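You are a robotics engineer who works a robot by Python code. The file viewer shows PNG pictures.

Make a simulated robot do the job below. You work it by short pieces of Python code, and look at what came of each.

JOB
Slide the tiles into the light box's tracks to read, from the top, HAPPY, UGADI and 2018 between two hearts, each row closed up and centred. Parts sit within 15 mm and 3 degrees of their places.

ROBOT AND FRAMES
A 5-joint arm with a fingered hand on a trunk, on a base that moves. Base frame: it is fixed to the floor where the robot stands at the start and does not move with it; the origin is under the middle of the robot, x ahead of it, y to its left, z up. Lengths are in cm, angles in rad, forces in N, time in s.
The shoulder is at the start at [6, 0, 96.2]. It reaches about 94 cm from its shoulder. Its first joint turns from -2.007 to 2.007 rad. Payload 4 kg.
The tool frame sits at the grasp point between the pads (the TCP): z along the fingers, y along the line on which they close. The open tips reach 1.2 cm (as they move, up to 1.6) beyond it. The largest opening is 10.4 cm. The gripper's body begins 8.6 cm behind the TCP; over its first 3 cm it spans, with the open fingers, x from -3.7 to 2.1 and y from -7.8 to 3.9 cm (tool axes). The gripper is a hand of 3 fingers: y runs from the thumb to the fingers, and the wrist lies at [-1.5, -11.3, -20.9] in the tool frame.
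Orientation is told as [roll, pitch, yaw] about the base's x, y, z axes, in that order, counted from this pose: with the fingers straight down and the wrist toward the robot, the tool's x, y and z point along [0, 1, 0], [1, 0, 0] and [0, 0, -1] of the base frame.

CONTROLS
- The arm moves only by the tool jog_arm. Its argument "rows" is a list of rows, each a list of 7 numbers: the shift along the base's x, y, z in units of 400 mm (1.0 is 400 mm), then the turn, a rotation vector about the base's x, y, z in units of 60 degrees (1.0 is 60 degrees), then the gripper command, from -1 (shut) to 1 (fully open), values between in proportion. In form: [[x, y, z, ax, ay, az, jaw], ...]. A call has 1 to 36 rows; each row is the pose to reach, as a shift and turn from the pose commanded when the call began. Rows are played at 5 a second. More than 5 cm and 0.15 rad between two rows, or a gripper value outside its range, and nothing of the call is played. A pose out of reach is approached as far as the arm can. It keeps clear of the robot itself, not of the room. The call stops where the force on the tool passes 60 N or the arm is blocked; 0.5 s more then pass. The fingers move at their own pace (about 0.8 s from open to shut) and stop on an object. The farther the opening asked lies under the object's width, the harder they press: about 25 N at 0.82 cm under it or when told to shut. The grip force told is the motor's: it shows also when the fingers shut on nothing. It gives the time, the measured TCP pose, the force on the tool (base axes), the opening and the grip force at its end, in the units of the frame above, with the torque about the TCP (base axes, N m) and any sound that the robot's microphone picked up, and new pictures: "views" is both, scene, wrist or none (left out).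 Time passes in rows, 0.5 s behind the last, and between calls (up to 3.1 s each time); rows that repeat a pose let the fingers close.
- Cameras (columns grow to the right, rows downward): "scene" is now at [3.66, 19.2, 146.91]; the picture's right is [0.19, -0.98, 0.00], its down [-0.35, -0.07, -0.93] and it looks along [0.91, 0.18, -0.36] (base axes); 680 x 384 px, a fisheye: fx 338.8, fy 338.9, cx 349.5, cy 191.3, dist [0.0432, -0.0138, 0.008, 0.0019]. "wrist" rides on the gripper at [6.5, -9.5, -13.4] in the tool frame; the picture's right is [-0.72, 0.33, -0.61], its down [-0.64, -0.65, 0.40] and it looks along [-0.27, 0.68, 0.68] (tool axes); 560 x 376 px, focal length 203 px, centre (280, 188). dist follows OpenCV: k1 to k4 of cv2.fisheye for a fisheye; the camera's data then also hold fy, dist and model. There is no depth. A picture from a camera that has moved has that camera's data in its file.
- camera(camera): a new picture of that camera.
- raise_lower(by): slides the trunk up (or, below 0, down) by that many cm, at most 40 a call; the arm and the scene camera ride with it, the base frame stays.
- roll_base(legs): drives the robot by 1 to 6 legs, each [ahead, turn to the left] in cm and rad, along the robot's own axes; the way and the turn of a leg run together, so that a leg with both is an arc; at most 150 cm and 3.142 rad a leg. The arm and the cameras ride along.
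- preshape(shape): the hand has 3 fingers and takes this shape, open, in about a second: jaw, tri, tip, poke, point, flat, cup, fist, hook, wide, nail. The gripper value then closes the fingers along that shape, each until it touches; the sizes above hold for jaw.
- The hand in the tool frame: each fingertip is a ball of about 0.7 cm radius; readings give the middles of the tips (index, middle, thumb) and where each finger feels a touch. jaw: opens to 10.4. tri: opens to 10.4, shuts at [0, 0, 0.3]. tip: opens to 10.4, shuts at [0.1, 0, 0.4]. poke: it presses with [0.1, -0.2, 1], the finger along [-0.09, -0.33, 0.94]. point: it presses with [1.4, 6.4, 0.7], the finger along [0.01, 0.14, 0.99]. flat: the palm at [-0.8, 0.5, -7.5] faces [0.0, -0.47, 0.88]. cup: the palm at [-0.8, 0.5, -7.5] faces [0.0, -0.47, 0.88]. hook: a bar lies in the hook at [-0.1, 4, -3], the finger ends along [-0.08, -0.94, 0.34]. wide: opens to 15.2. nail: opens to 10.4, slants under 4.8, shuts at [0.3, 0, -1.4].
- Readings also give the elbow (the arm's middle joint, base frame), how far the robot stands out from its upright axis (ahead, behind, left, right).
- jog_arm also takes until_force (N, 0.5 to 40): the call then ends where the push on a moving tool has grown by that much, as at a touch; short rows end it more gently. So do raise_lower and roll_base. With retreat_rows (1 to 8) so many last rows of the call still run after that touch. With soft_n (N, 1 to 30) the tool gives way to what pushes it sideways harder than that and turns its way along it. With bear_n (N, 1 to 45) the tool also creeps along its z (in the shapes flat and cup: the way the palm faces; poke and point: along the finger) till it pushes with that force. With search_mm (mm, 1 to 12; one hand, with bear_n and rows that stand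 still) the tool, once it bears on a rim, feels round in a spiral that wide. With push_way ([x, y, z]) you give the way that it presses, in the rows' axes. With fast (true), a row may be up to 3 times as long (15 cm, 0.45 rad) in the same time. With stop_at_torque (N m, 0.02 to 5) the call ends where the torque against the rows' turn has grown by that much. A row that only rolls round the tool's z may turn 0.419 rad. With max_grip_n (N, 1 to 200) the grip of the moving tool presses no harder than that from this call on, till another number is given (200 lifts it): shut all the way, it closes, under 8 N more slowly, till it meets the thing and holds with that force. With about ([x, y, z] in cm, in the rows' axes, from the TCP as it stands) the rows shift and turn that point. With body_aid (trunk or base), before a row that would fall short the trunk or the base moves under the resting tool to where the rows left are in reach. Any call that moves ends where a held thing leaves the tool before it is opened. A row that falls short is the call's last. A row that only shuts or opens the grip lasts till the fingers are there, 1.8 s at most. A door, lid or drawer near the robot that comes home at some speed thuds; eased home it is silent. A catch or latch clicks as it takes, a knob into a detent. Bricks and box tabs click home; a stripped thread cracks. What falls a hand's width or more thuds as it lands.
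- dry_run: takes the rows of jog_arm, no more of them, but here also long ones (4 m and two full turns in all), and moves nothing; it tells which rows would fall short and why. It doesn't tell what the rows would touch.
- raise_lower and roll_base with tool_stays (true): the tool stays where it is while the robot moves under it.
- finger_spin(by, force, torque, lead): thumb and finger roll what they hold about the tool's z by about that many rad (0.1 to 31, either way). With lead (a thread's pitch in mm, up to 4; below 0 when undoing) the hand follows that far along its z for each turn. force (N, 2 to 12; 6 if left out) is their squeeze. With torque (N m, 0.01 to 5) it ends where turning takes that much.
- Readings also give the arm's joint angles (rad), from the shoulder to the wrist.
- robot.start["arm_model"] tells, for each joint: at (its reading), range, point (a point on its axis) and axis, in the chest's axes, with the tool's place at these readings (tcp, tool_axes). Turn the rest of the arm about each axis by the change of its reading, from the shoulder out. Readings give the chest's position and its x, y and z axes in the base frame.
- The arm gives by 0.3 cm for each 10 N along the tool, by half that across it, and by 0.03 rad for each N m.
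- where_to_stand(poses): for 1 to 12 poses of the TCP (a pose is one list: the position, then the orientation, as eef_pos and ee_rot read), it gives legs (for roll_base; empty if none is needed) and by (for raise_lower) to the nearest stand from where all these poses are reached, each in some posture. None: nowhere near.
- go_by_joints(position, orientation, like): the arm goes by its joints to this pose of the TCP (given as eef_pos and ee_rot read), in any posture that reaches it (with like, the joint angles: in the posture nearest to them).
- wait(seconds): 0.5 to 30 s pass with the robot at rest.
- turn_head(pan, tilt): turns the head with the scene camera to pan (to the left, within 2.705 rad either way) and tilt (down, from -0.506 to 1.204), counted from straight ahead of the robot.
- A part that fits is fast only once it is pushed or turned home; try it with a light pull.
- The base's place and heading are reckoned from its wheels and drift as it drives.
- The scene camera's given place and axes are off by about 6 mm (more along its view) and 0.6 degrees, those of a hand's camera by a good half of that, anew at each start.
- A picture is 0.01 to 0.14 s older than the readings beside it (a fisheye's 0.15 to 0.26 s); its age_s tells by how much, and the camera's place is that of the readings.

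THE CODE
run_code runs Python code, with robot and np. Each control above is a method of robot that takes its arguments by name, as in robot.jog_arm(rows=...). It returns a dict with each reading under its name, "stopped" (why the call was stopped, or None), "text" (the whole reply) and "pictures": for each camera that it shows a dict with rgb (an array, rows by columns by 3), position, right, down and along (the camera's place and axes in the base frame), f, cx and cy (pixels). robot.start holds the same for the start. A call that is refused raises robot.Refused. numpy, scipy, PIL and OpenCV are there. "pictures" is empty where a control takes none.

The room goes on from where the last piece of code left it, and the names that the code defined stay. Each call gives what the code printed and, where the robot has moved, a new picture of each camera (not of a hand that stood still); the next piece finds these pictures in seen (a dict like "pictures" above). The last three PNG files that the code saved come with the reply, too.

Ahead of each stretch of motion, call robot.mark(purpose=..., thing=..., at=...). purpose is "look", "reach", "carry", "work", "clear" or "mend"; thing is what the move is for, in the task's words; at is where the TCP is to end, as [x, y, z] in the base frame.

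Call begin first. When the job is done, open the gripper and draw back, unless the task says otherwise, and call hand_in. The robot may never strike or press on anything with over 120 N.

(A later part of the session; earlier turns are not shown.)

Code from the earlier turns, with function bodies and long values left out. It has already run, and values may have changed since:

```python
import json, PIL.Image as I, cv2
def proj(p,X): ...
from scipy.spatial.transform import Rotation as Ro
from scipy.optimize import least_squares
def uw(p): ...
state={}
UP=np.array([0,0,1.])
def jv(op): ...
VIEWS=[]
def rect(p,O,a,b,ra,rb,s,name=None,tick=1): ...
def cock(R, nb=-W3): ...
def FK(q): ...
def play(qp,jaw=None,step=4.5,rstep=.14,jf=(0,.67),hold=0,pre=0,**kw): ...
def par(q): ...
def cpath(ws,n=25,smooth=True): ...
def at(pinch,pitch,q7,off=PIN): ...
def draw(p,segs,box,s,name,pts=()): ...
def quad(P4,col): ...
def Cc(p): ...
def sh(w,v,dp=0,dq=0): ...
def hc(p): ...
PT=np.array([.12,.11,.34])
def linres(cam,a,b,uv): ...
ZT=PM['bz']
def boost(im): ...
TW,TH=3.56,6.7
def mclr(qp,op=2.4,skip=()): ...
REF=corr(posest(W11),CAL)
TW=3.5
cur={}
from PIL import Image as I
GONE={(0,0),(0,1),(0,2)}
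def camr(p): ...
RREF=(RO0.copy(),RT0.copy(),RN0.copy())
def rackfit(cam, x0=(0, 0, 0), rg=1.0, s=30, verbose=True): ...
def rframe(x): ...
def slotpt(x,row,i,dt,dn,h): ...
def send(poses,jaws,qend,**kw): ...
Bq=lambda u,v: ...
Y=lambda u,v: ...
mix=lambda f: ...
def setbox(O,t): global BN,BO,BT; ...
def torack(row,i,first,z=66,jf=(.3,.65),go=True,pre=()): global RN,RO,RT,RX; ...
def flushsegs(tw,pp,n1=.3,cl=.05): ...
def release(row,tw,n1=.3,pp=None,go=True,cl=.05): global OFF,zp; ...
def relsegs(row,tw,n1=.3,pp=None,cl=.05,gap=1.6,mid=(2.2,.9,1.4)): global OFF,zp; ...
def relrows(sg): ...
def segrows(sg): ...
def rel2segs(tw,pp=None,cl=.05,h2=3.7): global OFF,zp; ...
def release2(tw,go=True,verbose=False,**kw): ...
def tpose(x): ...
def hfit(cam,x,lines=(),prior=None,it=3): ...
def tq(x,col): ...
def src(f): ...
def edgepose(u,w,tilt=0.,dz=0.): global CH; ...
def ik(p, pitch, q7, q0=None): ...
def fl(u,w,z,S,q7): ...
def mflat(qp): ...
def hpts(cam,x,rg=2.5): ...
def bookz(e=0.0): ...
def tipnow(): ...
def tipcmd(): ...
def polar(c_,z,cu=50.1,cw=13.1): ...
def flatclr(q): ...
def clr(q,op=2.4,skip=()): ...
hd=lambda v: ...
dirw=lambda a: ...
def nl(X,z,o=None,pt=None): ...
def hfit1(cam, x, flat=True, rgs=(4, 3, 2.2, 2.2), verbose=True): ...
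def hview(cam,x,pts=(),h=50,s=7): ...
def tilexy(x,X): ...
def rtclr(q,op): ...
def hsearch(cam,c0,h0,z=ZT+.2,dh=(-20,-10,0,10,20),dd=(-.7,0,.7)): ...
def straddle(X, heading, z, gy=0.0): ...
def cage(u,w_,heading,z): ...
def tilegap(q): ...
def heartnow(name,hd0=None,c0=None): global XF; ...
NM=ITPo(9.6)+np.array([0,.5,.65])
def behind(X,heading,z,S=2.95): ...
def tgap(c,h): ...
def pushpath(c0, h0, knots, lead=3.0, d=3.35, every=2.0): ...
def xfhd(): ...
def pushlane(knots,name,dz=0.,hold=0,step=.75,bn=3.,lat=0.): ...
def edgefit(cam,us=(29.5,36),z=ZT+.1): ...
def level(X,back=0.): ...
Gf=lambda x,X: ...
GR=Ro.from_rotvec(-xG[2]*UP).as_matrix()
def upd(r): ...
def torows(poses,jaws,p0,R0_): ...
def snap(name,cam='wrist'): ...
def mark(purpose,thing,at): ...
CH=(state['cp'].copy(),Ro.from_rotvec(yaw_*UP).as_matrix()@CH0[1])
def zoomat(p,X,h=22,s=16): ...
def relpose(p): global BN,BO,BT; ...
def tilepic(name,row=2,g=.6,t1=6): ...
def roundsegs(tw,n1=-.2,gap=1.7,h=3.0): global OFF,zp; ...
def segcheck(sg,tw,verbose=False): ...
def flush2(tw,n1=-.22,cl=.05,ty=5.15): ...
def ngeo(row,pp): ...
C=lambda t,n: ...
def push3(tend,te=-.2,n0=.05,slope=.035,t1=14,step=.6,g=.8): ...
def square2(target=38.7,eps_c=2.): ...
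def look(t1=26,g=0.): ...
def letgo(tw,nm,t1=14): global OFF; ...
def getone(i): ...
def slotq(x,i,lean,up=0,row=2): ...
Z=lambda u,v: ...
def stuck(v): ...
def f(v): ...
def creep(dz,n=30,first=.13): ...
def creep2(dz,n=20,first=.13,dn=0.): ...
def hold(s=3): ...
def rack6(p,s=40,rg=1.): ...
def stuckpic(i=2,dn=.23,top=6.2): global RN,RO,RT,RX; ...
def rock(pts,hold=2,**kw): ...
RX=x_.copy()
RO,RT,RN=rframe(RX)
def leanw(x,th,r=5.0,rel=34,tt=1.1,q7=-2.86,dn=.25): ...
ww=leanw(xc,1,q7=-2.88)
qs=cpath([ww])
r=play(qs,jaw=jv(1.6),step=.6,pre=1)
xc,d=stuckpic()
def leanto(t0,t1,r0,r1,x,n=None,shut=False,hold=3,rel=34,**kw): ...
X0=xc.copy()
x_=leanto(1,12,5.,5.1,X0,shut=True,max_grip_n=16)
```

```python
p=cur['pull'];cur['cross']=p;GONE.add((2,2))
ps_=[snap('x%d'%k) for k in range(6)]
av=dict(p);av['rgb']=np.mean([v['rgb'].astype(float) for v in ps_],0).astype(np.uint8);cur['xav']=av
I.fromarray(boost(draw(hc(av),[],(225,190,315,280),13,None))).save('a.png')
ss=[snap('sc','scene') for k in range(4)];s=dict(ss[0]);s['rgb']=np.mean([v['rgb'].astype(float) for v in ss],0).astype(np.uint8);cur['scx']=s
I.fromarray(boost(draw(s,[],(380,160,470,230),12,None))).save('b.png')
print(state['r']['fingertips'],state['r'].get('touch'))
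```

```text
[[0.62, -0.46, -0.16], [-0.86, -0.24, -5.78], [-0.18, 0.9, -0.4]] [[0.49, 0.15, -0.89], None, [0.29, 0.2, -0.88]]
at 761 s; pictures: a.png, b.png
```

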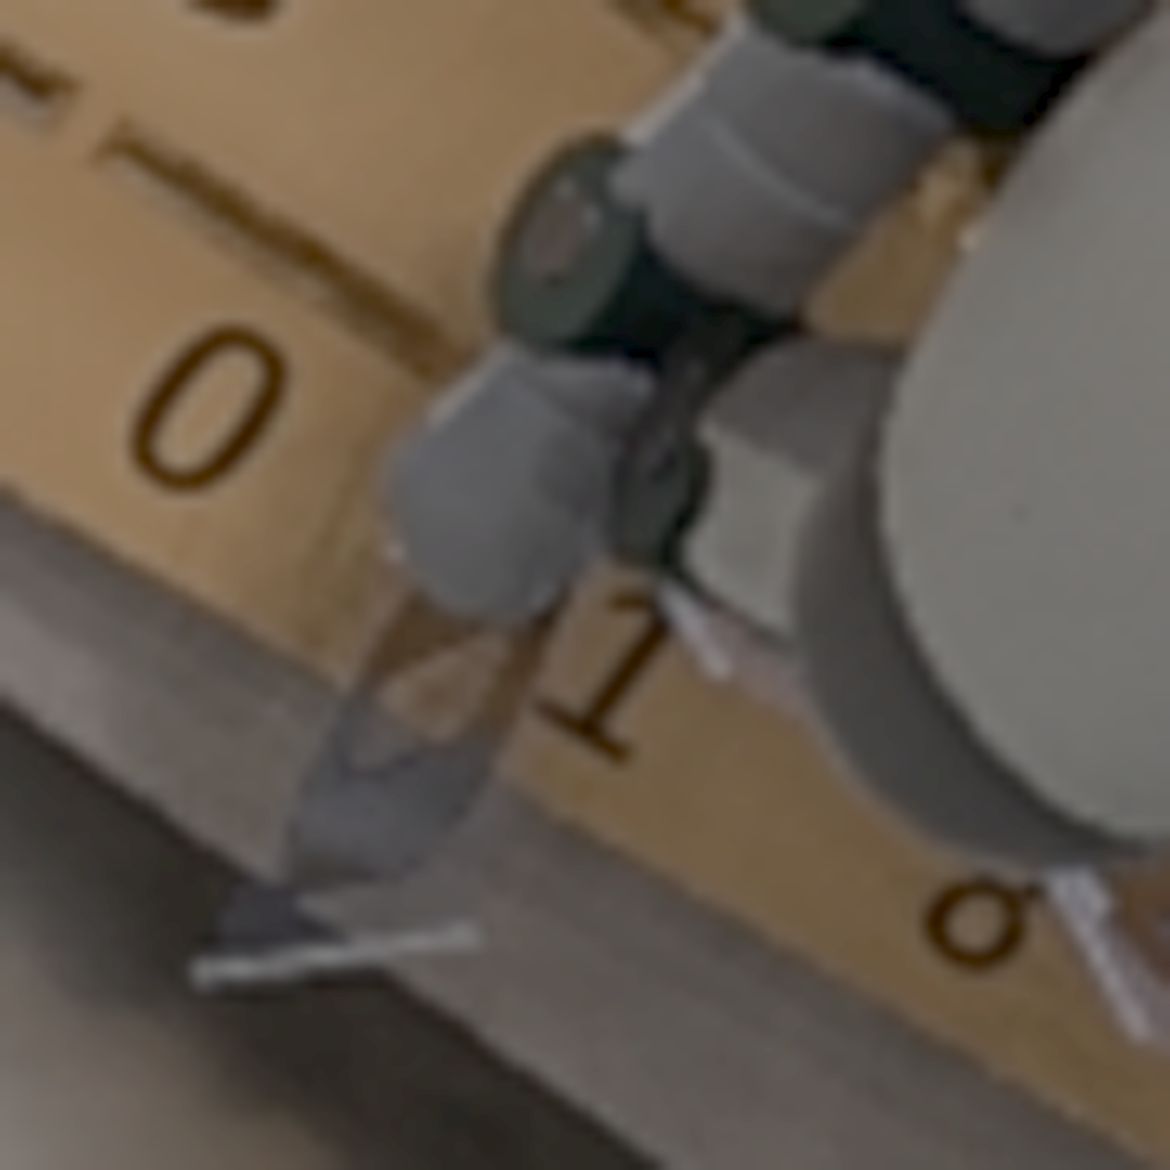

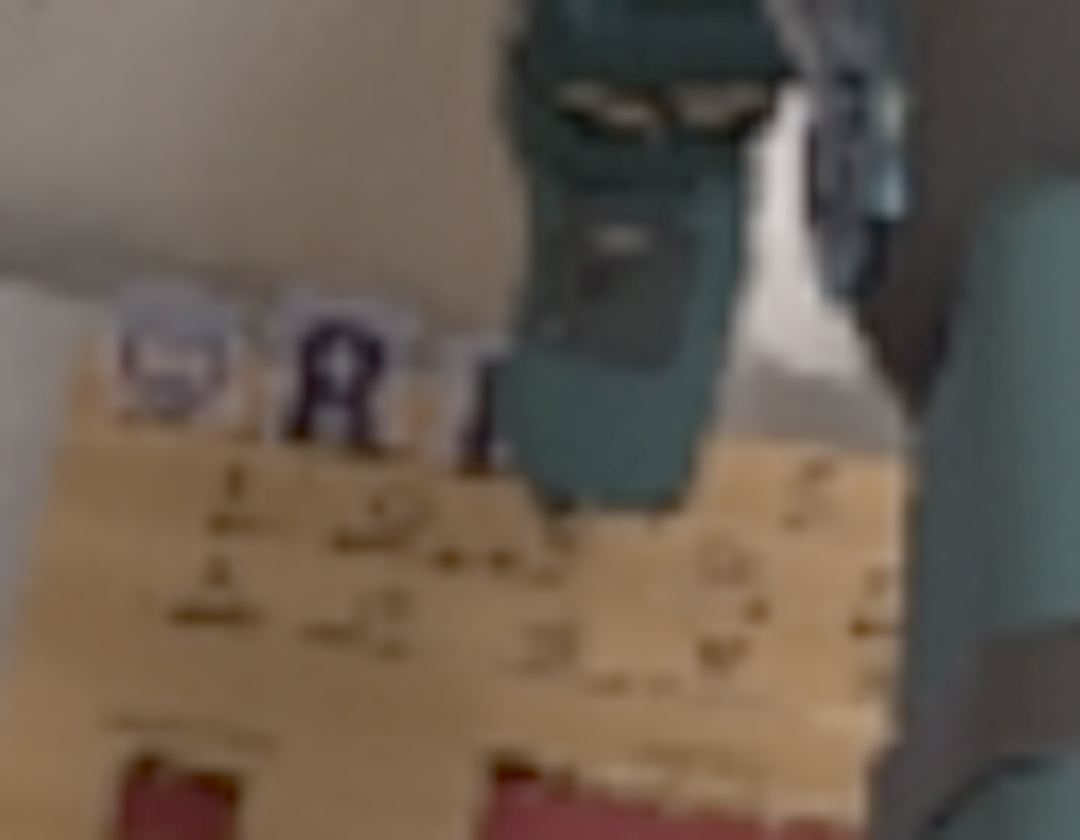

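```python
im=np.mean([v['rgb'].astype(float) for v in ps_],0)[190:280,225:315]
ch=im[...,2]*1.5-im[...,0]*.5;g=im.mean(2)
def nz(a,lo=2,hi=98):l,h=np.percentile(a,[lo,hi]);return np.clip((a-l)/(h-l)*255,0,255).astype(np.uint8)
up=lambda a:cv2.resize(a,None,fx=9,fy=9,interpolation=cv2.INTER_CUBIC)
ratio=im[...,2]/(im[...,0]+1)
hpf=ch-cv2.GaussianBlur(ch,(0,0),3)
I.fromarray(np.hstack([nz(up(hpf),3,97),nz(up(ratio-cv2.GaussianBlur(ratio,(0,0),3)),4,96)])).save('a.png')
```

```text
at 761 s; pictures: a.png
```

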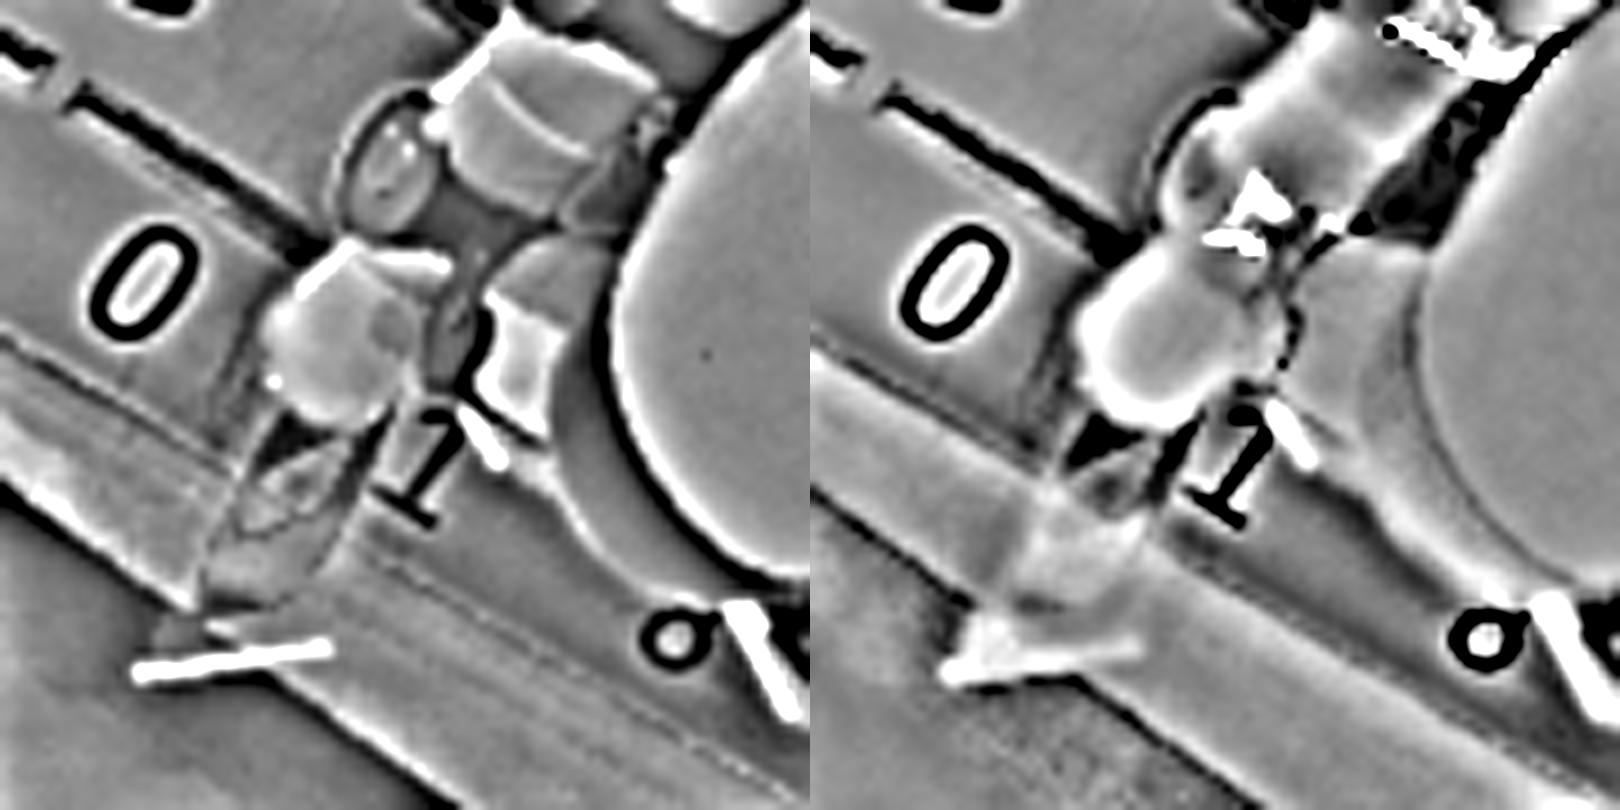

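```python
cam=hc(av);px=lambda x,y:np.array([225+(x+.5)/9-.5,190+(y+.5)/9-.5])
A_,B_=px(137,675),px(330,648);CP=np.array([.39,.17,-.88])
GL=[px(203,570),px(235,495),px(278,412)];GRr=[px(322,550),px(355,480),px(388,410)];LE=[px(215,430),px(252,335)]
def tp6(x,X,Y):  # X across from corner A, Y up from the lower edge
    Rm=Ro.from_rotvec(x[3:]).as_matrix();return x[:3]+X*Rm[:,0]+Y*Rm[:,1]
def res6(x):
    Rm=Ro.from_rotvec(x[3:]).as_matrix();c=Rm.T@(CP-x[:3])
    return np.r_[(proj(cam,tp6(x,0,0))[0]-A_)/.4,(proj(cam,tp6(x,TW,0))[0]-B_)/.4,
      linres(cam,tp6(x,.65,1),tp6(x,.65,5),np.array(GL))/.8,linres(cam,tp6(x,TW-.65,1),tp6(x,TW-.65,5),np.array(GRr))/.8,
      linres(cam,tp6(x,0,0),tp6(x,0,6),np.array(LE))/1.,c[2]/.1,(c[1]-5.4)/.8,(c[0]-TW/2)/1.2]
rng=np.random.default_rng(0);sol=[]
for k in range(120):
    Rm=Ro.random(random_state=k);x0=np.r_[CP-Rm.apply([1.7,5.4,0]),Rm.as_rotvec()]
    o=least_squares(res6,x0)
    if not any(np.linalg.norm(o.x[:3]-s_[1][:3])<.1 and (Ro.from_rotvec(o.x[3:])*Ro.from_rotvec(s_[1][3:]).inv()).magnitude()<.05 for s_ in sol):sol.append((o.cost,o.x))
sol.sort(key=lambda s:s[0]);P_,R=FK(state['qc']);M=np.stack([RT,RN,UP],1)
for c_,x in sol[:4]:
    Rm=Ro.from_rotvec(x[3:]).as_matrix();print('cost %.1f'%c_,'contact in tile',Rm.T@(CP-x[:3]),'across',Rm[:,0],'up',Rm[:,1],'normal',Rm[:,2])
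    print('   in rack frame: across',R@Rm[:,0]@M,'up',R@Rm[:,1]@M,'corners',[((P_+R@tp6(x,*c)-slotpt(RX,2,2,0,0,0))@M).round(1) for c in((0,0),(TW,0),(TW,TH),(0,TH))])
I.fromarray(boost(np.hstack([draw(cam,quad([tp6(x,*c) for c in((0,0),(TW,0),(TW,TH),(0,TH))],(0,255,0)),(225,190,315,280),8,None,[(CP,(255,0,0))]) for c_,x in sol[:2]]))).save('a.png')
```

```text
cost 8.3 contact in tile [3.34 3.34 0.05] across [-0.63  0.54  0.55] up [ 0.32  0.83 -0.45] normal [-0.71 -0.11 -0.7 ]
   in rack frame: across [ 0.66  0.08 -0.75] up [-0.21 -0.93 -0.29] corners [array([-0.7,  1.1,  9. ]), array([1.6, 1.4, 6.3]), array([ 0.2, -4.9,  4.4]), array([-2.1, -5.1,  7.1])]
cost 10.4 contact in tile [ 3.34  3.4  -0.04] across [-0.01 -0.1  -1.  ] up [ 0.15  0.98 -0.1 ] normal [ 0.99 -0.15  0.  ]
   in rack frame: across [ 0.05 -0.64  0.77] up [-0.04 -0.77 -0.64] corners [array([0.8, 3. , 5.1]), array([0.9, 0.8, 7.8]), array([ 0.7, -4.4,  3.6]), array([ 0.5, -2.2,  0.9])]
cost 64.0 contact in tile [ 3.65 -3.27  0.03] across [-0.62  0.54  0.56] up [-0.33 -0.84  0.44] normal [0.71 0.09 0.7 ]
   in rack frame: across [ 0.65  0.08 -0.76] up [0.22 0.93 0.29] corners [array([-0.8,  1. ,  9.3]), array([1.5, 1.3, 6.6]), array([2.9, 7.5, 8.6]), array([ 0.7,  7.2, 11.2])]
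cost 67.2 contact in tile [ 3.56 -3.34 -0.05] across [-0.01 -0.09 -1.  ] up [-0.15 -0.98  0.09] normal [-0.99  0.15  0.  ]
   in rack frame: across [ 0.05 -0.64  0.77] up [0.05 0.77 0.64] corners [array([0.8, 3.1, 4.9]), array([1. , 0.8, 7.6]), array([ 1.4,  6. , 11.9]), array([1.2, 8.2, 9.2])]
at 761 s; pictures: a.png
```

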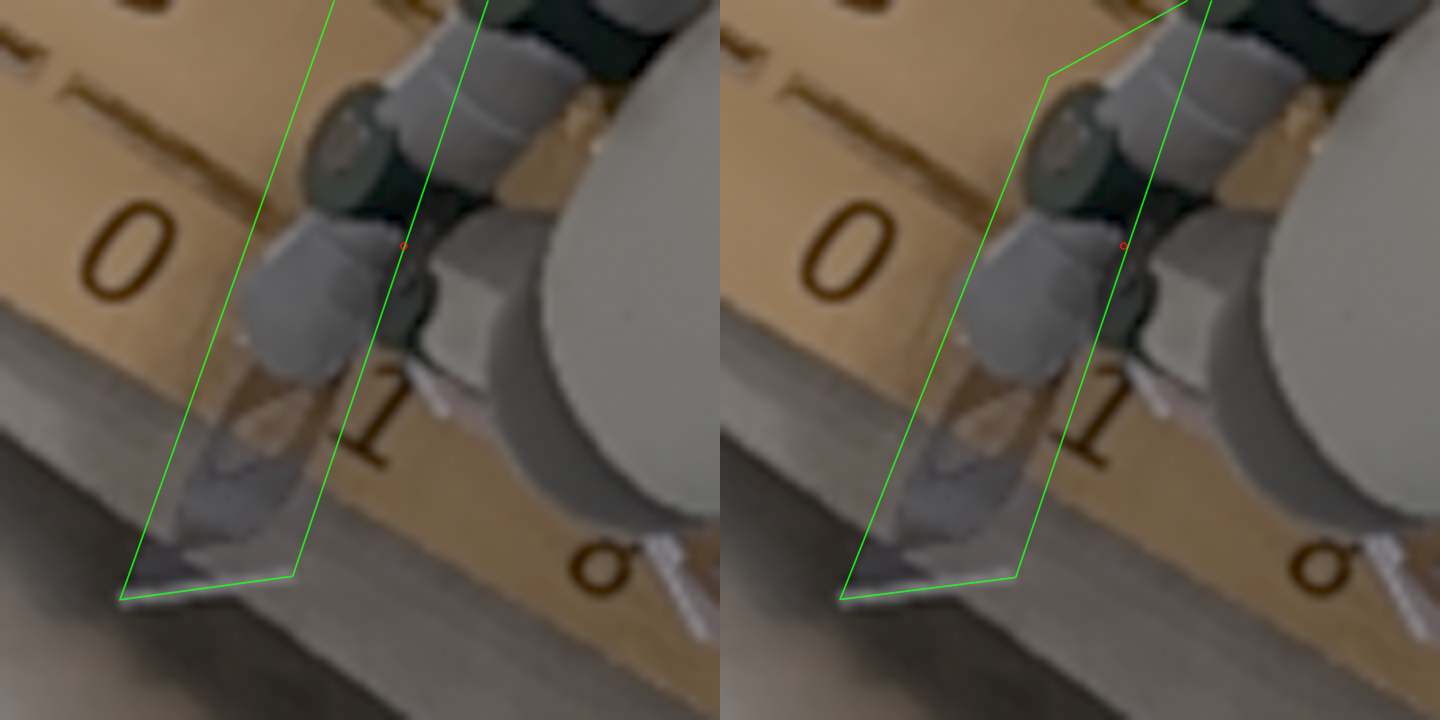

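```python
GS=[px(225,598),px(275,598)]
def res7(x):  # X from the left (leading) edge, Y down from the top edge
    Rm=Ro.from_rotvec(x[3:]).as_matrix();c=Rm.T@(CP-x[:3])
    return np.r_[(proj(cam,tp6(x,0,TH))[0]-A_)/.4,(proj(cam,tp6(x,0,0))[0]-B_)/.4,
      linres(cam,tp6(x,.5,TH-.85),tp6(x,3,TH-.85),np.array(GL))/1.,linres(cam,tp6(x,.5,.85),tp6(x,3,.85),np.array(GRr))/1.,
      linres(cam,tp6(x,0,TH),tp6(x,TW,TH),np.array(LE))/.8,linres(cam,tp6(x,.65,1),tp6(x,.65,5),np.array(GS))/1.,c[2]/.1,(c[1]-1.)/.8,(c[0]-2.9)/.6]
sol=[]
for k in range(120):
    Rm=Ro.random(random_state=k);x0=np.r_[CP-Rm.apply([2.9,1.2,0]),Rm.as_rotvec()]
    o=least_squares(res7,x0)
    if not any(np.linalg.norm(o.x[:3]-s_[1][:3])<.1 and (Ro.from_rotvec(o.x[3:])*Ro.from_rotvec(s_[1][3:]).inv()).magnitude()<.05 for s_ in sol):sol.append((o.cost,o.x))
sol.sort(key=lambda s:s[0])
for c_,x in sol[:3]:
    Rm=Ro.from_rotvec(x[3:]).as_matrix();print('cost %.1f'%c_,'contact in tile',Rm.T@(CP-x[:3]),'across',Rm[:,0],'down',Rm[:,1],'normal',Rm[:,2])
    print('   in rack frame: across',R@Rm[:,0]@M,'down',R@Rm[:,1]@M,'corners',[((P_+R@tp6(x,*c)-slotpt(RX,2,2,0,0,0))@M).round(1) for c in((0,0),(TW,0),(TW,TH),(0,TH))])
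def rt6(x,s=90):
    Rm=Ro.from_rotvec(x[3:]).as_matrix();im=rect(cam,x[:3],Rm[:,0],-Rm[:,1],(-.8,TW+.8),(-TH-.65,.65),s)
    for a in(0,TW):
        for b in(0,TH):cv2.drawMarker(im,(int((a+.8)*s),int((b+.65)*s)),(0,255,0),cv2.MARKER_CROSS,14,1)
    return im[:720]
I.fromarray(boost(np.vstack([np.hstack([draw(cam,quad([tp6(x,*c) for c in((0,0),(TW,0),(TW,TH),(0,TH))],(0,255,0)),(225,190,315,280),8,None,[(CP,(255,0,0))]),rt6(x)]) for c_,x in sol[:2]]))).save('a.png')
```

```text
cost 10.8 contact in tile [ 3.3   0.06 -0.03] across [ 0.2   0.96 -0.18] down [-0.16  0.22  0.96] normal [ 0.97 -0.17  0.2 ]
   in rack frame: across [-0.1  -0.82 -0.56] down [ 0.14  0.54 -0.83] corners [array([1.1, 0.9, 7.4]), array([ 0.8, -1.9,  5.5]), array([ 1.7,  1.7, -0.1]), array([2. , 4.6, 1.9])]
cost 20.5 contact in tile [3.4  1.56 0.25] across [ 0.29  0.89 -0.36] down [ 0.51 -0.46 -0.73] normal [-0.81  0.02 -0.58]
   in rack frame: across [-0.18 -0.91 -0.38] down [-0.52 -0.24  0.82] corners [array([2. , 1.8, 5.5]), array([ 1.4, -1.4,  4.1]), array([-2.1, -3. ,  9.6]), array([-1.4,  0.2, 11. ])]
cost 223.7 contact in tile [-3.28  1.88 -0.24] across [-0.25 -0.87  0.43] down [ 0.48 -0.49 -0.72] normal [0.84 0.03 0.54]
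   in rack frame: across [0.14 0.94 0.32] down [-0.5  -0.22  0.84] corners [array([2. , 1.8, 4.9]), array([2.5, 5.1, 6. ]), array([-0.8,  3.6, 11.7]), array([-1.3,  0.4, 10.6])]
at 761 s; pictures: a.png
```

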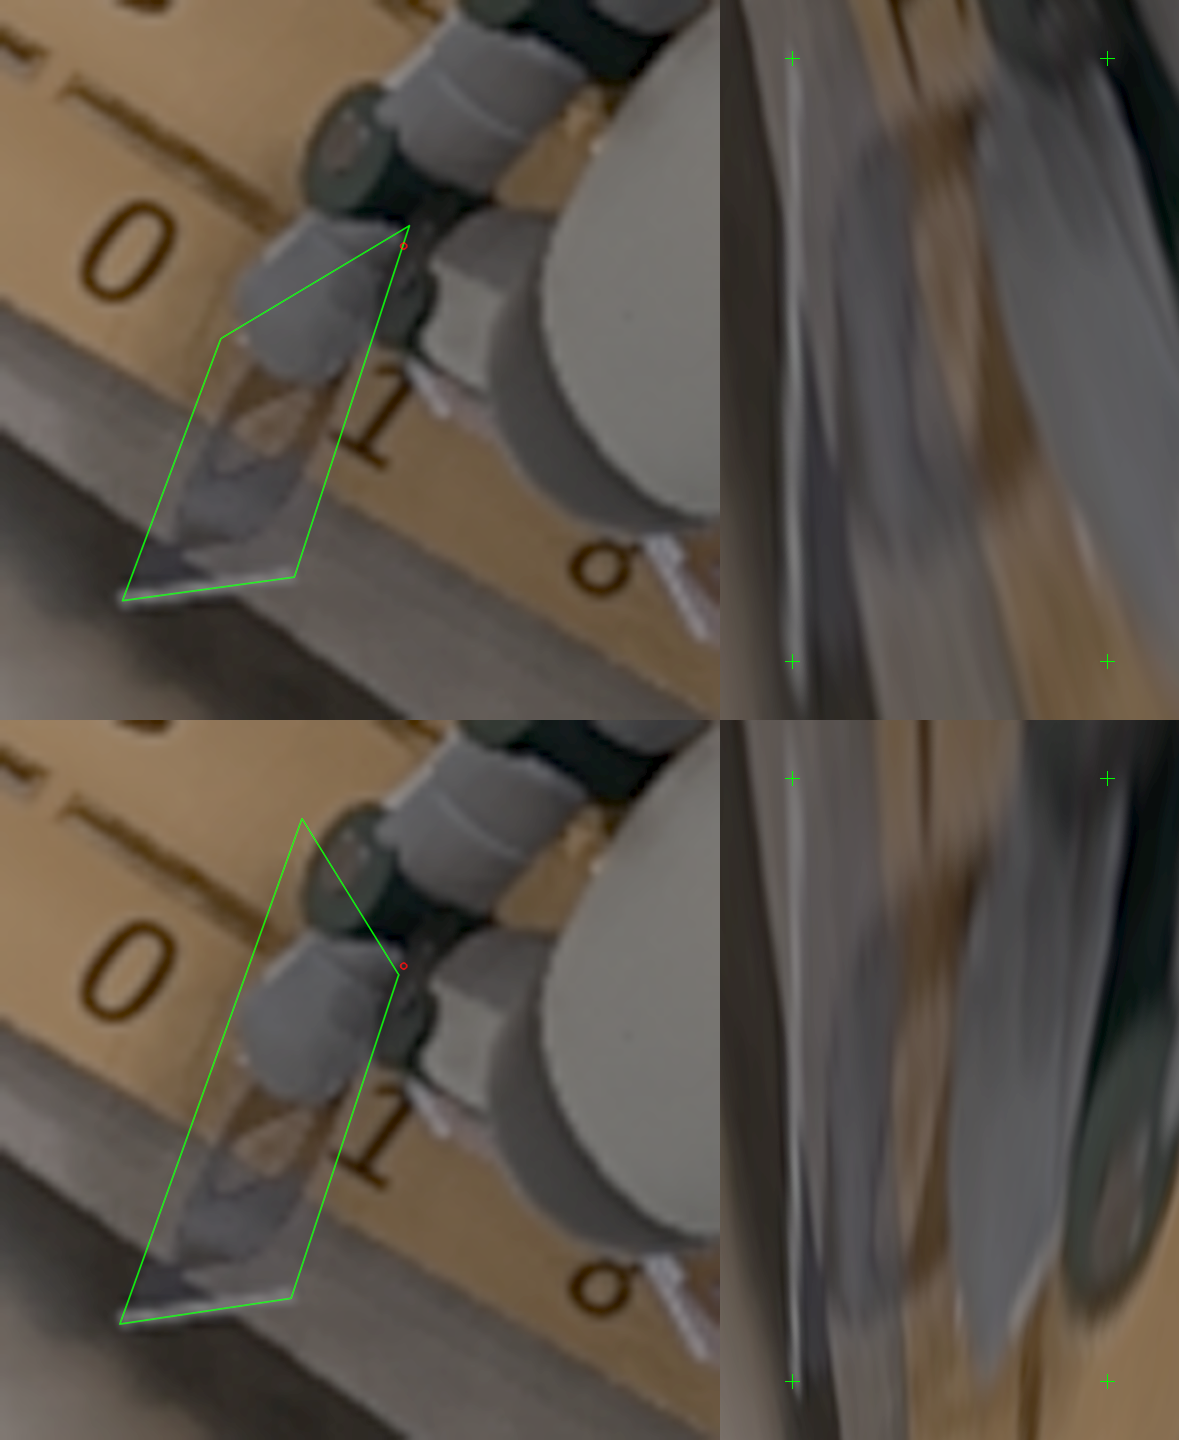

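```python
XT=sol[0][1].copy();RX=x_.copy();RO,RT,RN=rframe(RX)
w=par(state['qc']);ws=[sh(w,-2.*RN-.5*RT+.2*UP),sh(w,-4.5*RN-1.*RT+.45*UP),sh(w,-6.5*RN-1.*RT+.9*UP)]
qs=cpath(ws);print(mclr(qs,.2),min(rtclr(q,.2) for q in qs))
mark('mend','tile 0',ws[-1][:3])
r=play(qs,step=.7);print(r['fingertips'])
def avg(n=5,cam='wrist'):
    ps=[snap('x',cam) for k in range(n)];a=dict(ps[0]);a['rgb']=np.mean([v['rgb'].astype(float) for v in ps],0).round().astype(np.uint8)
    del VIEWS[-n+1:];return a
av=avg();cur['x2']=av;cam=hc(av)
Q6=lambda x:[tp6(x,*c) for c in((0,0),(TW,0),(TW,TH),(0,TH))]
I.fromarray(boost(np.hstack([draw(cam,[],(225,205,295,280),11,None),draw(cam,quad(Q6(XT),(0,255,0)),(225,205,295,280),11,None)]))).save('a.png')
```

```text
{'box': (32.8, 'p3'), 'wall': (4.5, 't2'), 'idol': (23.0, 'palm'), 'plate': (21.1, 'mid'), 'table': (6.0, 'i2'), 'coco': (7.5, 'i3')} (0.8, 'thumb', 3)
12 rows t 762.3 | err [ 5.77 -3.22 -0.92] [-0. -1.  2.] F [0.5, 0.0, -0.7] T [-0.01, -0.02, 0.03] op 0.12 grip 15.9 chest 81.24 ['stopped in row 2: the held thing left the tool; the commanded pose is now the measured one']
[[0.47, -0.88, -0.34], [-0.86, -0.24, -5.78], [-0.23, 0.81, -0.27]]
at 762 s; pictures: scene, wrist, a.png
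```

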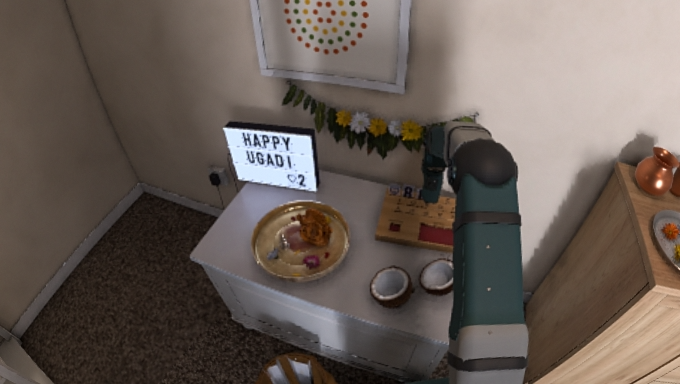

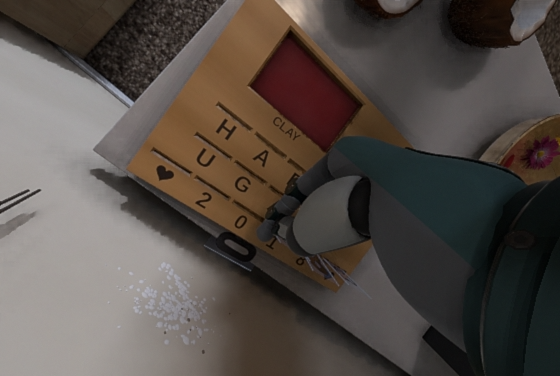

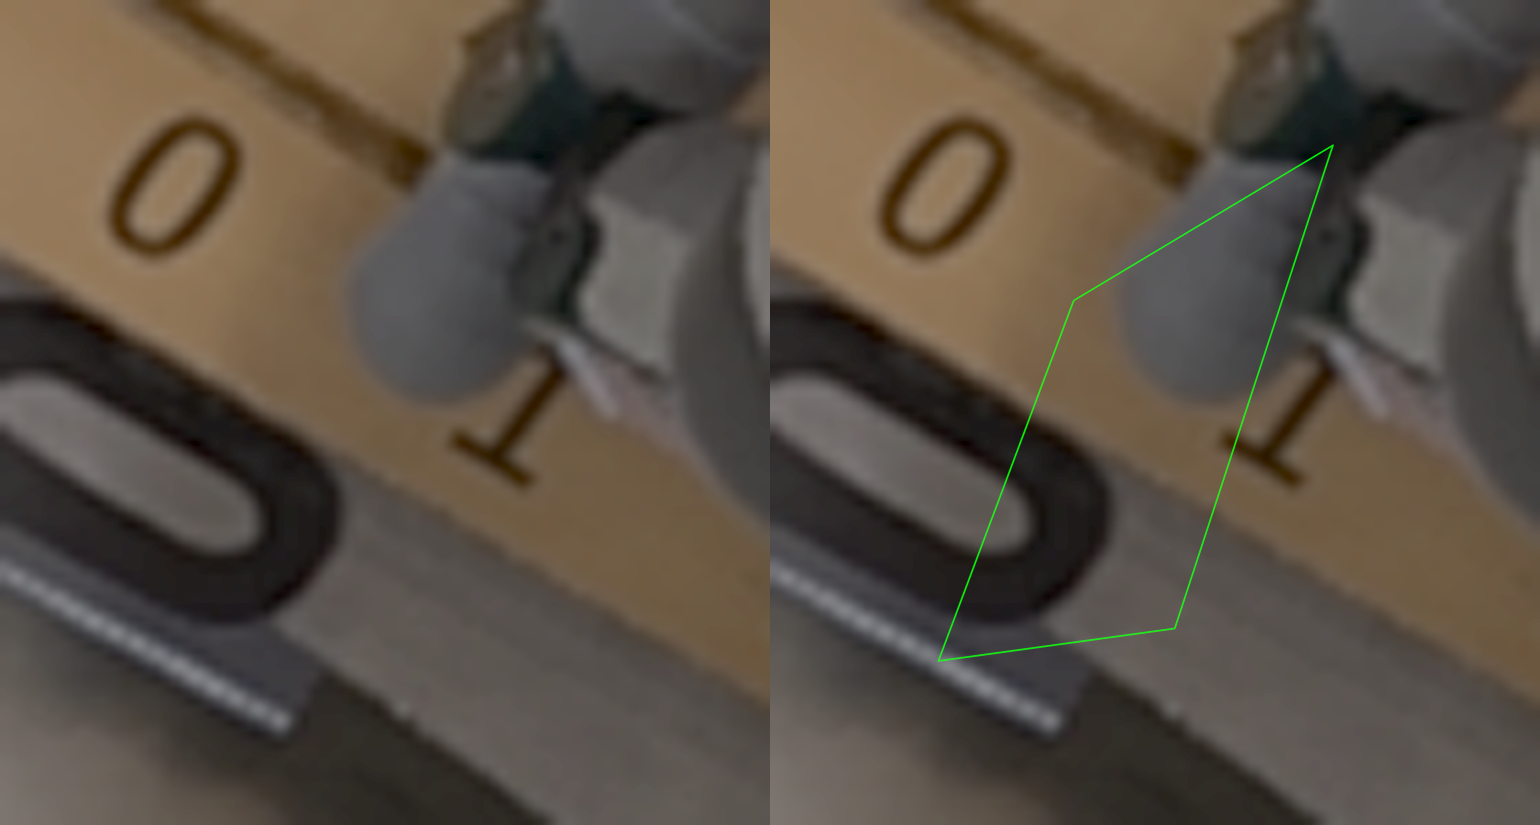

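```python
av=avg(8);cur['x3']=av;cam=camr(av)
I.fromarray(boost(draw(cam,[],(185,205,295,290),11,None))).save('a.png')
rect(cam,RO*[1,1,0]+UP*ZT,RT,-RN,(0,24),(-28,-14),50,'b.png',1);I.fromarray(boost(np.array(I.open('b.png')))).save('b.png')
print(RO,ZT,state['r']['fingertips'],cam['position'],(cam['position']-RO)@np.stack([RT,RN,UP],1))
```

```text
[ 98.36 -17.36  53.59] 50.78645361410641 [[0.47, -0.88, -0.34], [-0.86, -0.24, -5.78], [-0.23, 0.81, -0.27]] [112.05 -20.34  74.13] [ 6.22 12.56 20.53]
at 762 s; pictures: a.png, b.png
```

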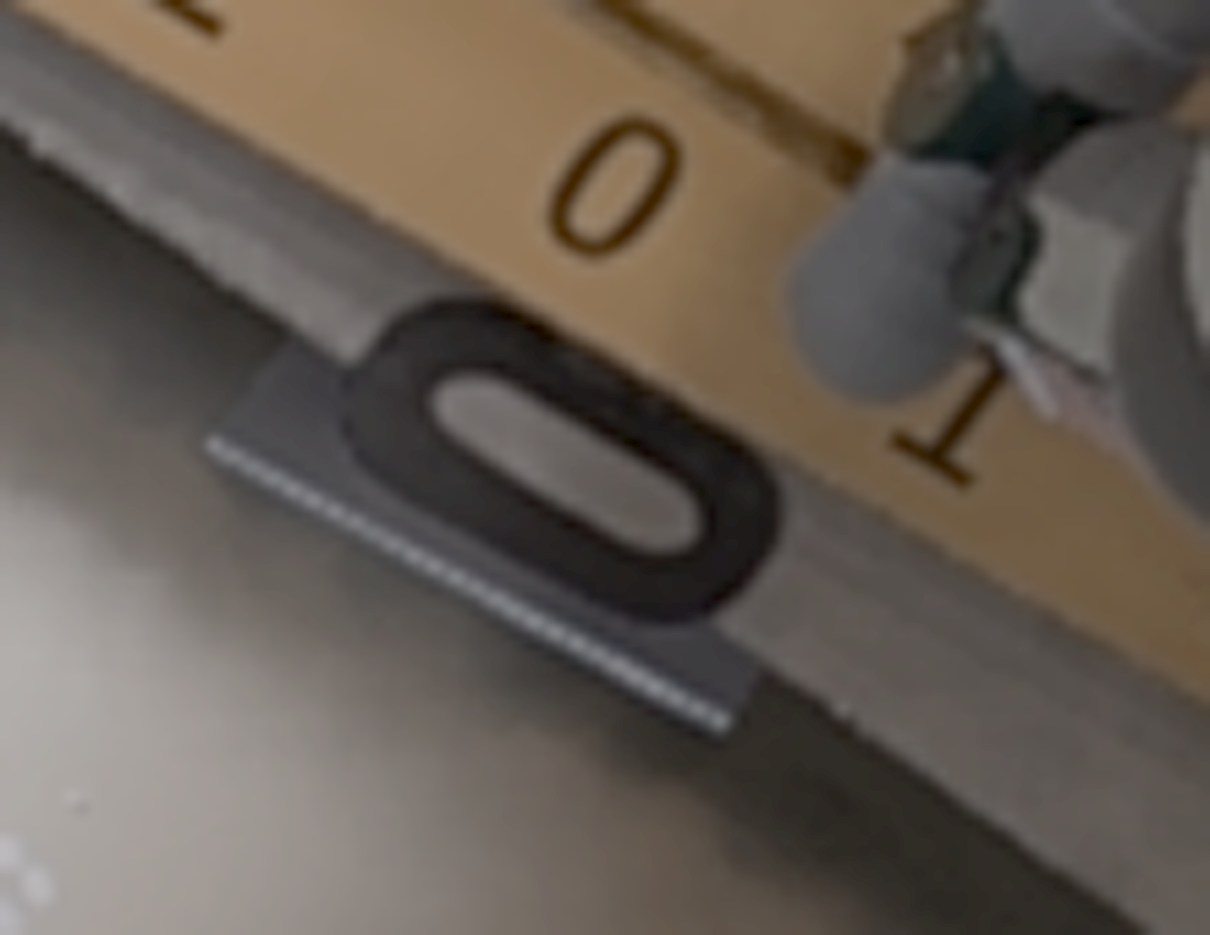

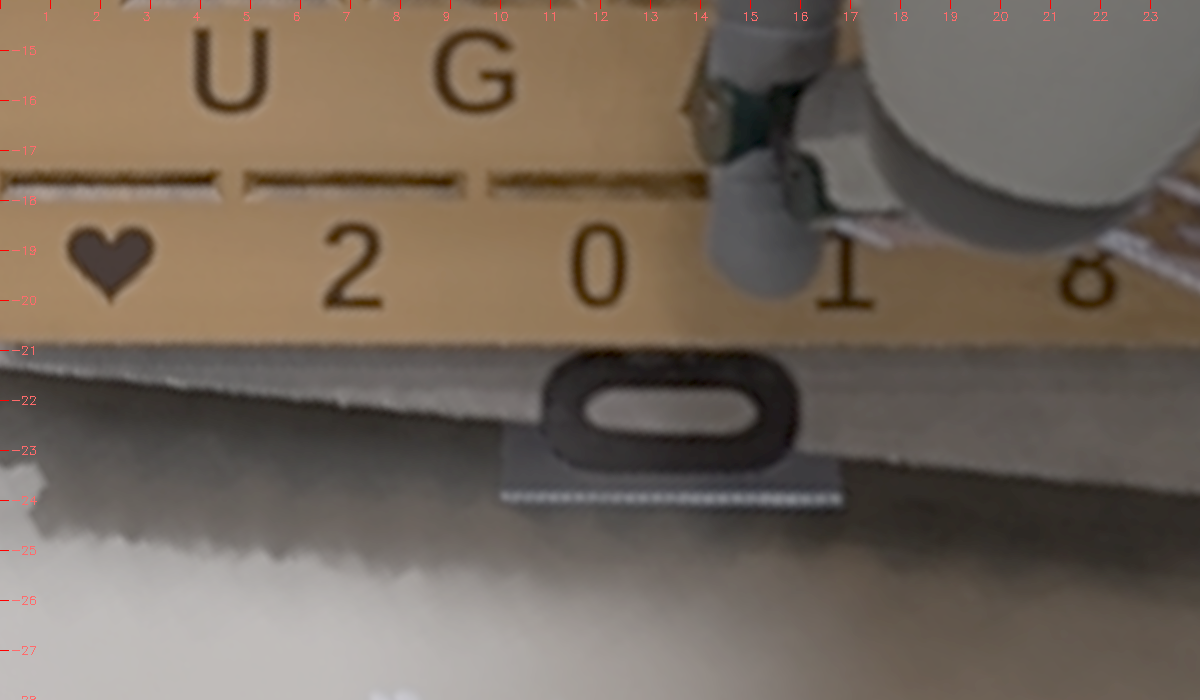

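```python
def RP(t,n,h=0):return RO*[1,1,0]+t*RT+n*RN+(ZT+h)*UP
for nm,v in dict(edge0=(0,21.25),edge1=(24,23.88),tileA=(10.05,20.55),tileB=(16.8,24.0),rack00=(0,0),rack10=(26.8,0),rack01=(0,19.85),rack11=(26.8,19.85)).items():print(nm,uw(RP(*v)))
print(NM,globals().get('NAIL'),globals().get('SL'))
print(state['qc'],par(state['qc']),CH[0],uw(CH[0]),uw(FK(state['qc'])[0]))
ss=avg(5,'scene');cur['sc3']=ss
I.fromarray(boost(draw(ss,[],(300,150,470,320),7,None))).save('a.png')
rect(REF,RREF[0],RREF[1],-RREF[2],(-4,34),(-26,6),25,'b.png',2)
```

```text
edge0 [ 5.02 44.75]
edge1 [29.16 45.12]
tileA [14.96 43.12]
tileB [22.01 45.92]
rack00 [ 3.03 23.6 ]
rack10 [29.71 21.08]
rack01 [ 4.89 43.36]
rack11 [31.57 40.85]
[0.02 5.97 1.03] [[-0.5   0.66  0.38]
 [ 0.47  0.66  0.38]
 [-0.5   0.6  -0.4 ]
 [ 0.47  0.6  -0.4 ]
 [-0.5   0.5   0.42]
 [ 0.47  0.5   0.42]] 0.925145961935627
[ 0.19  0.94  1.22  0.83 -2.88] [118.78 -17.75  58.63   2.99  -2.88] [55.55 19.73 81.25] [ -0.06 -32.95] [16.94 38.55]
at 762 s; pictures: a.png, b.png
```

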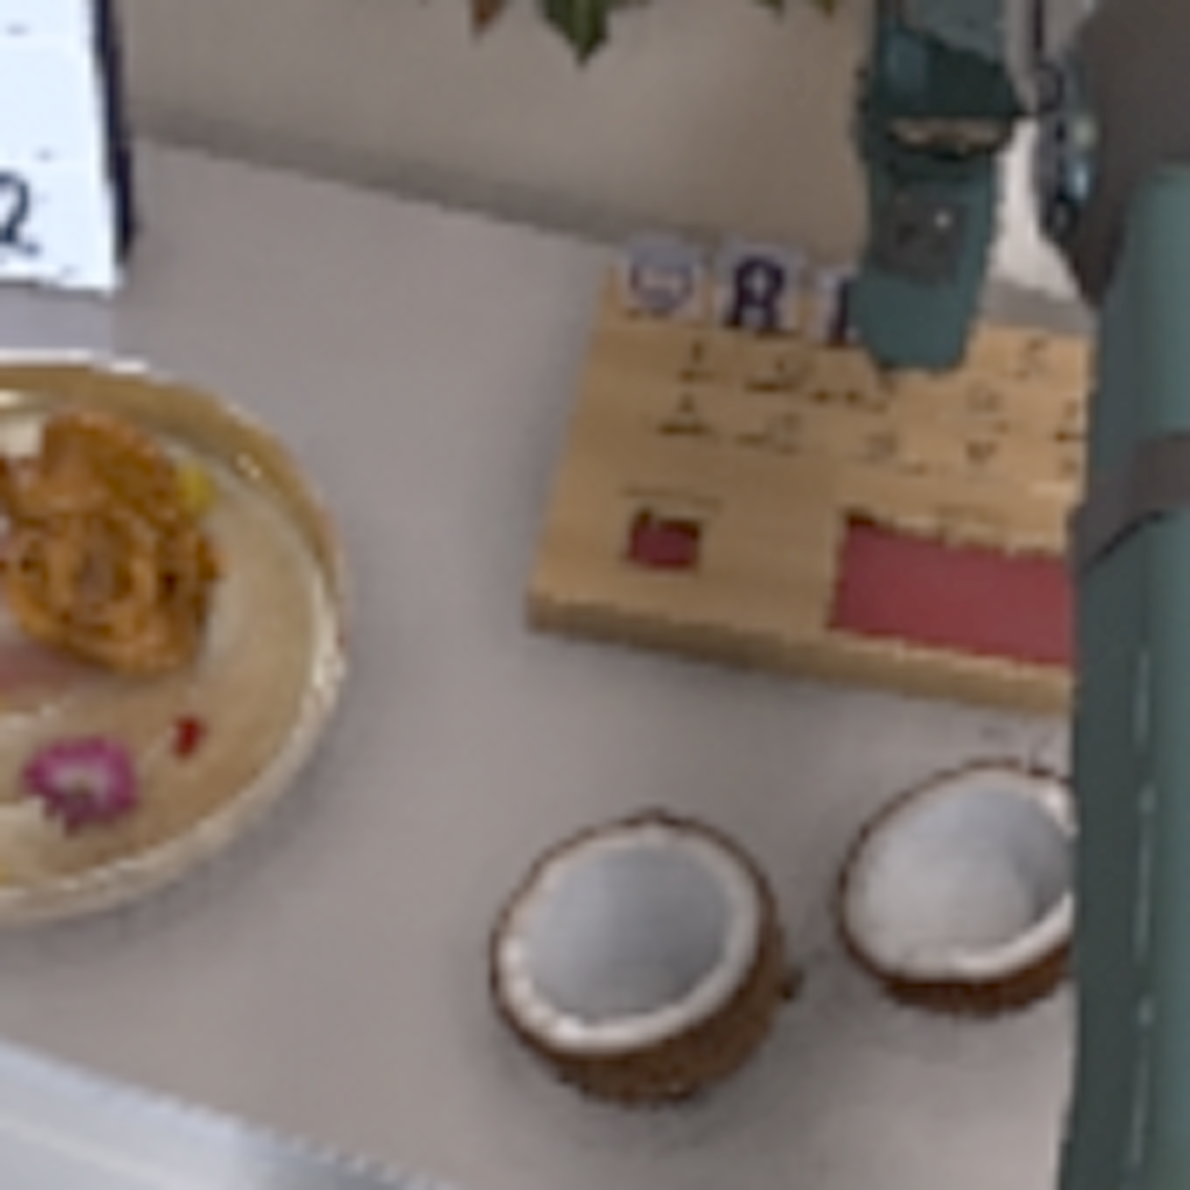

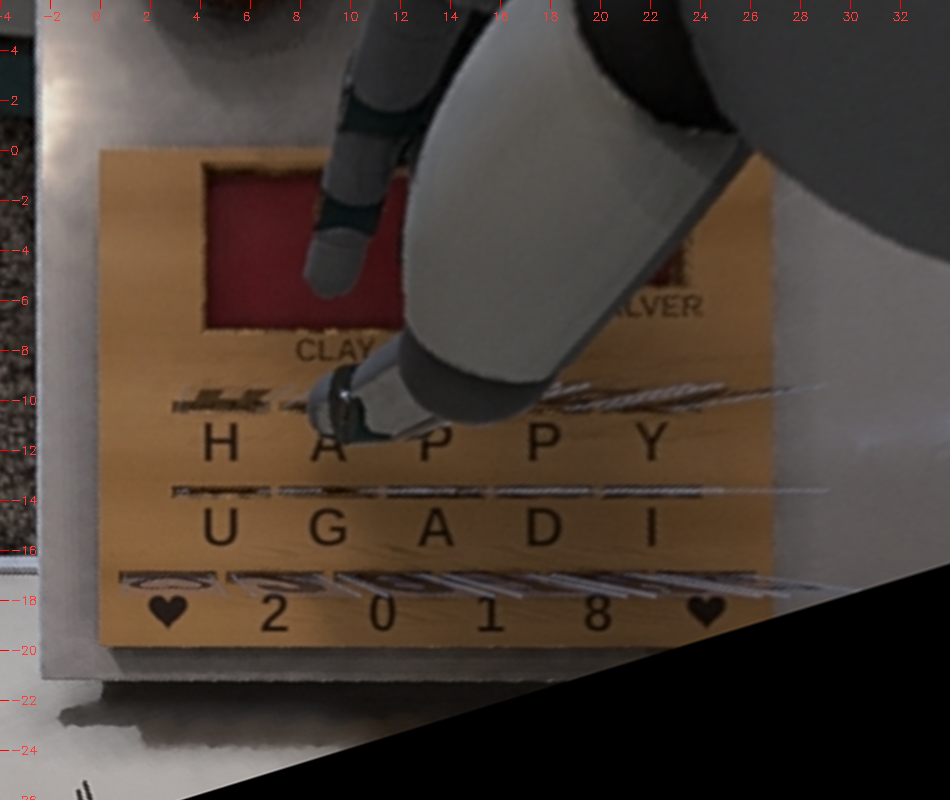

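```python
ea,eb=RP(0,21.25),RP(24,23.88);eu=(eb-ea)/np.linalg.norm(eb-ea);en=np.cross(eu,UP)
print(eu,en,en@RN)
ids=[k for k in range(225,len(VIEWS)) if 'model' not in VIEWS[k] or VIEWS[k].get('model')!='fisheye']
vs=[VIEWS[231],VIEWS[237],VIEWS[242],VIEWS[244],cur['cross'],cur['x3']]+[VIEWS[k] for k in range(200,231) if VIEWS[k]['name'] in('pre','at') and VIEWS[k]['rgb'].shape[1]==560]
print([(v['name'],((camr(v)['position']-ea)@np.stack([eu,en,UP],1)).round(1)) for v in vs])
ims=[]
for v in vs[:10]:
    ims.append(boost(rect(camr(v),ea+2*en,eu,UP,(-2,14),(-2,14),20)))
while len(ims)%5:ims.append(ims[0]*0)
I.fromarray(np.vstack([np.hstack(ims[k:k+5]) for k in range(0,len(ims),5)])).save('a.png')
```

```text
[0.71 0.71 0.  ] [ 0.71 -0.71  0.  ] 0.994049287593475
[('at', array([ 7.4, -4.8, 24.3])), ('at', array([ 7.6, -4.6, 24.3])), ('held', array([ 7.6, -4.3, 25. ])), ('at', array([ 7.2, -4.9, 24.6])), ('held', array([ 5.2, -9.3, 23.4])), ('x', array([ 5.2, -9.3, 23.3])), ('pre', array([ 2.9, -5.1, 26.3])), ('at', array([ 2.9, -5. , 22.8])), ('pre', array([ 7.7, -5.5, 26.3])), ('at', array([ 7.4, -4.8, 22.8]))]
at 762 s; pictures: a.png
```

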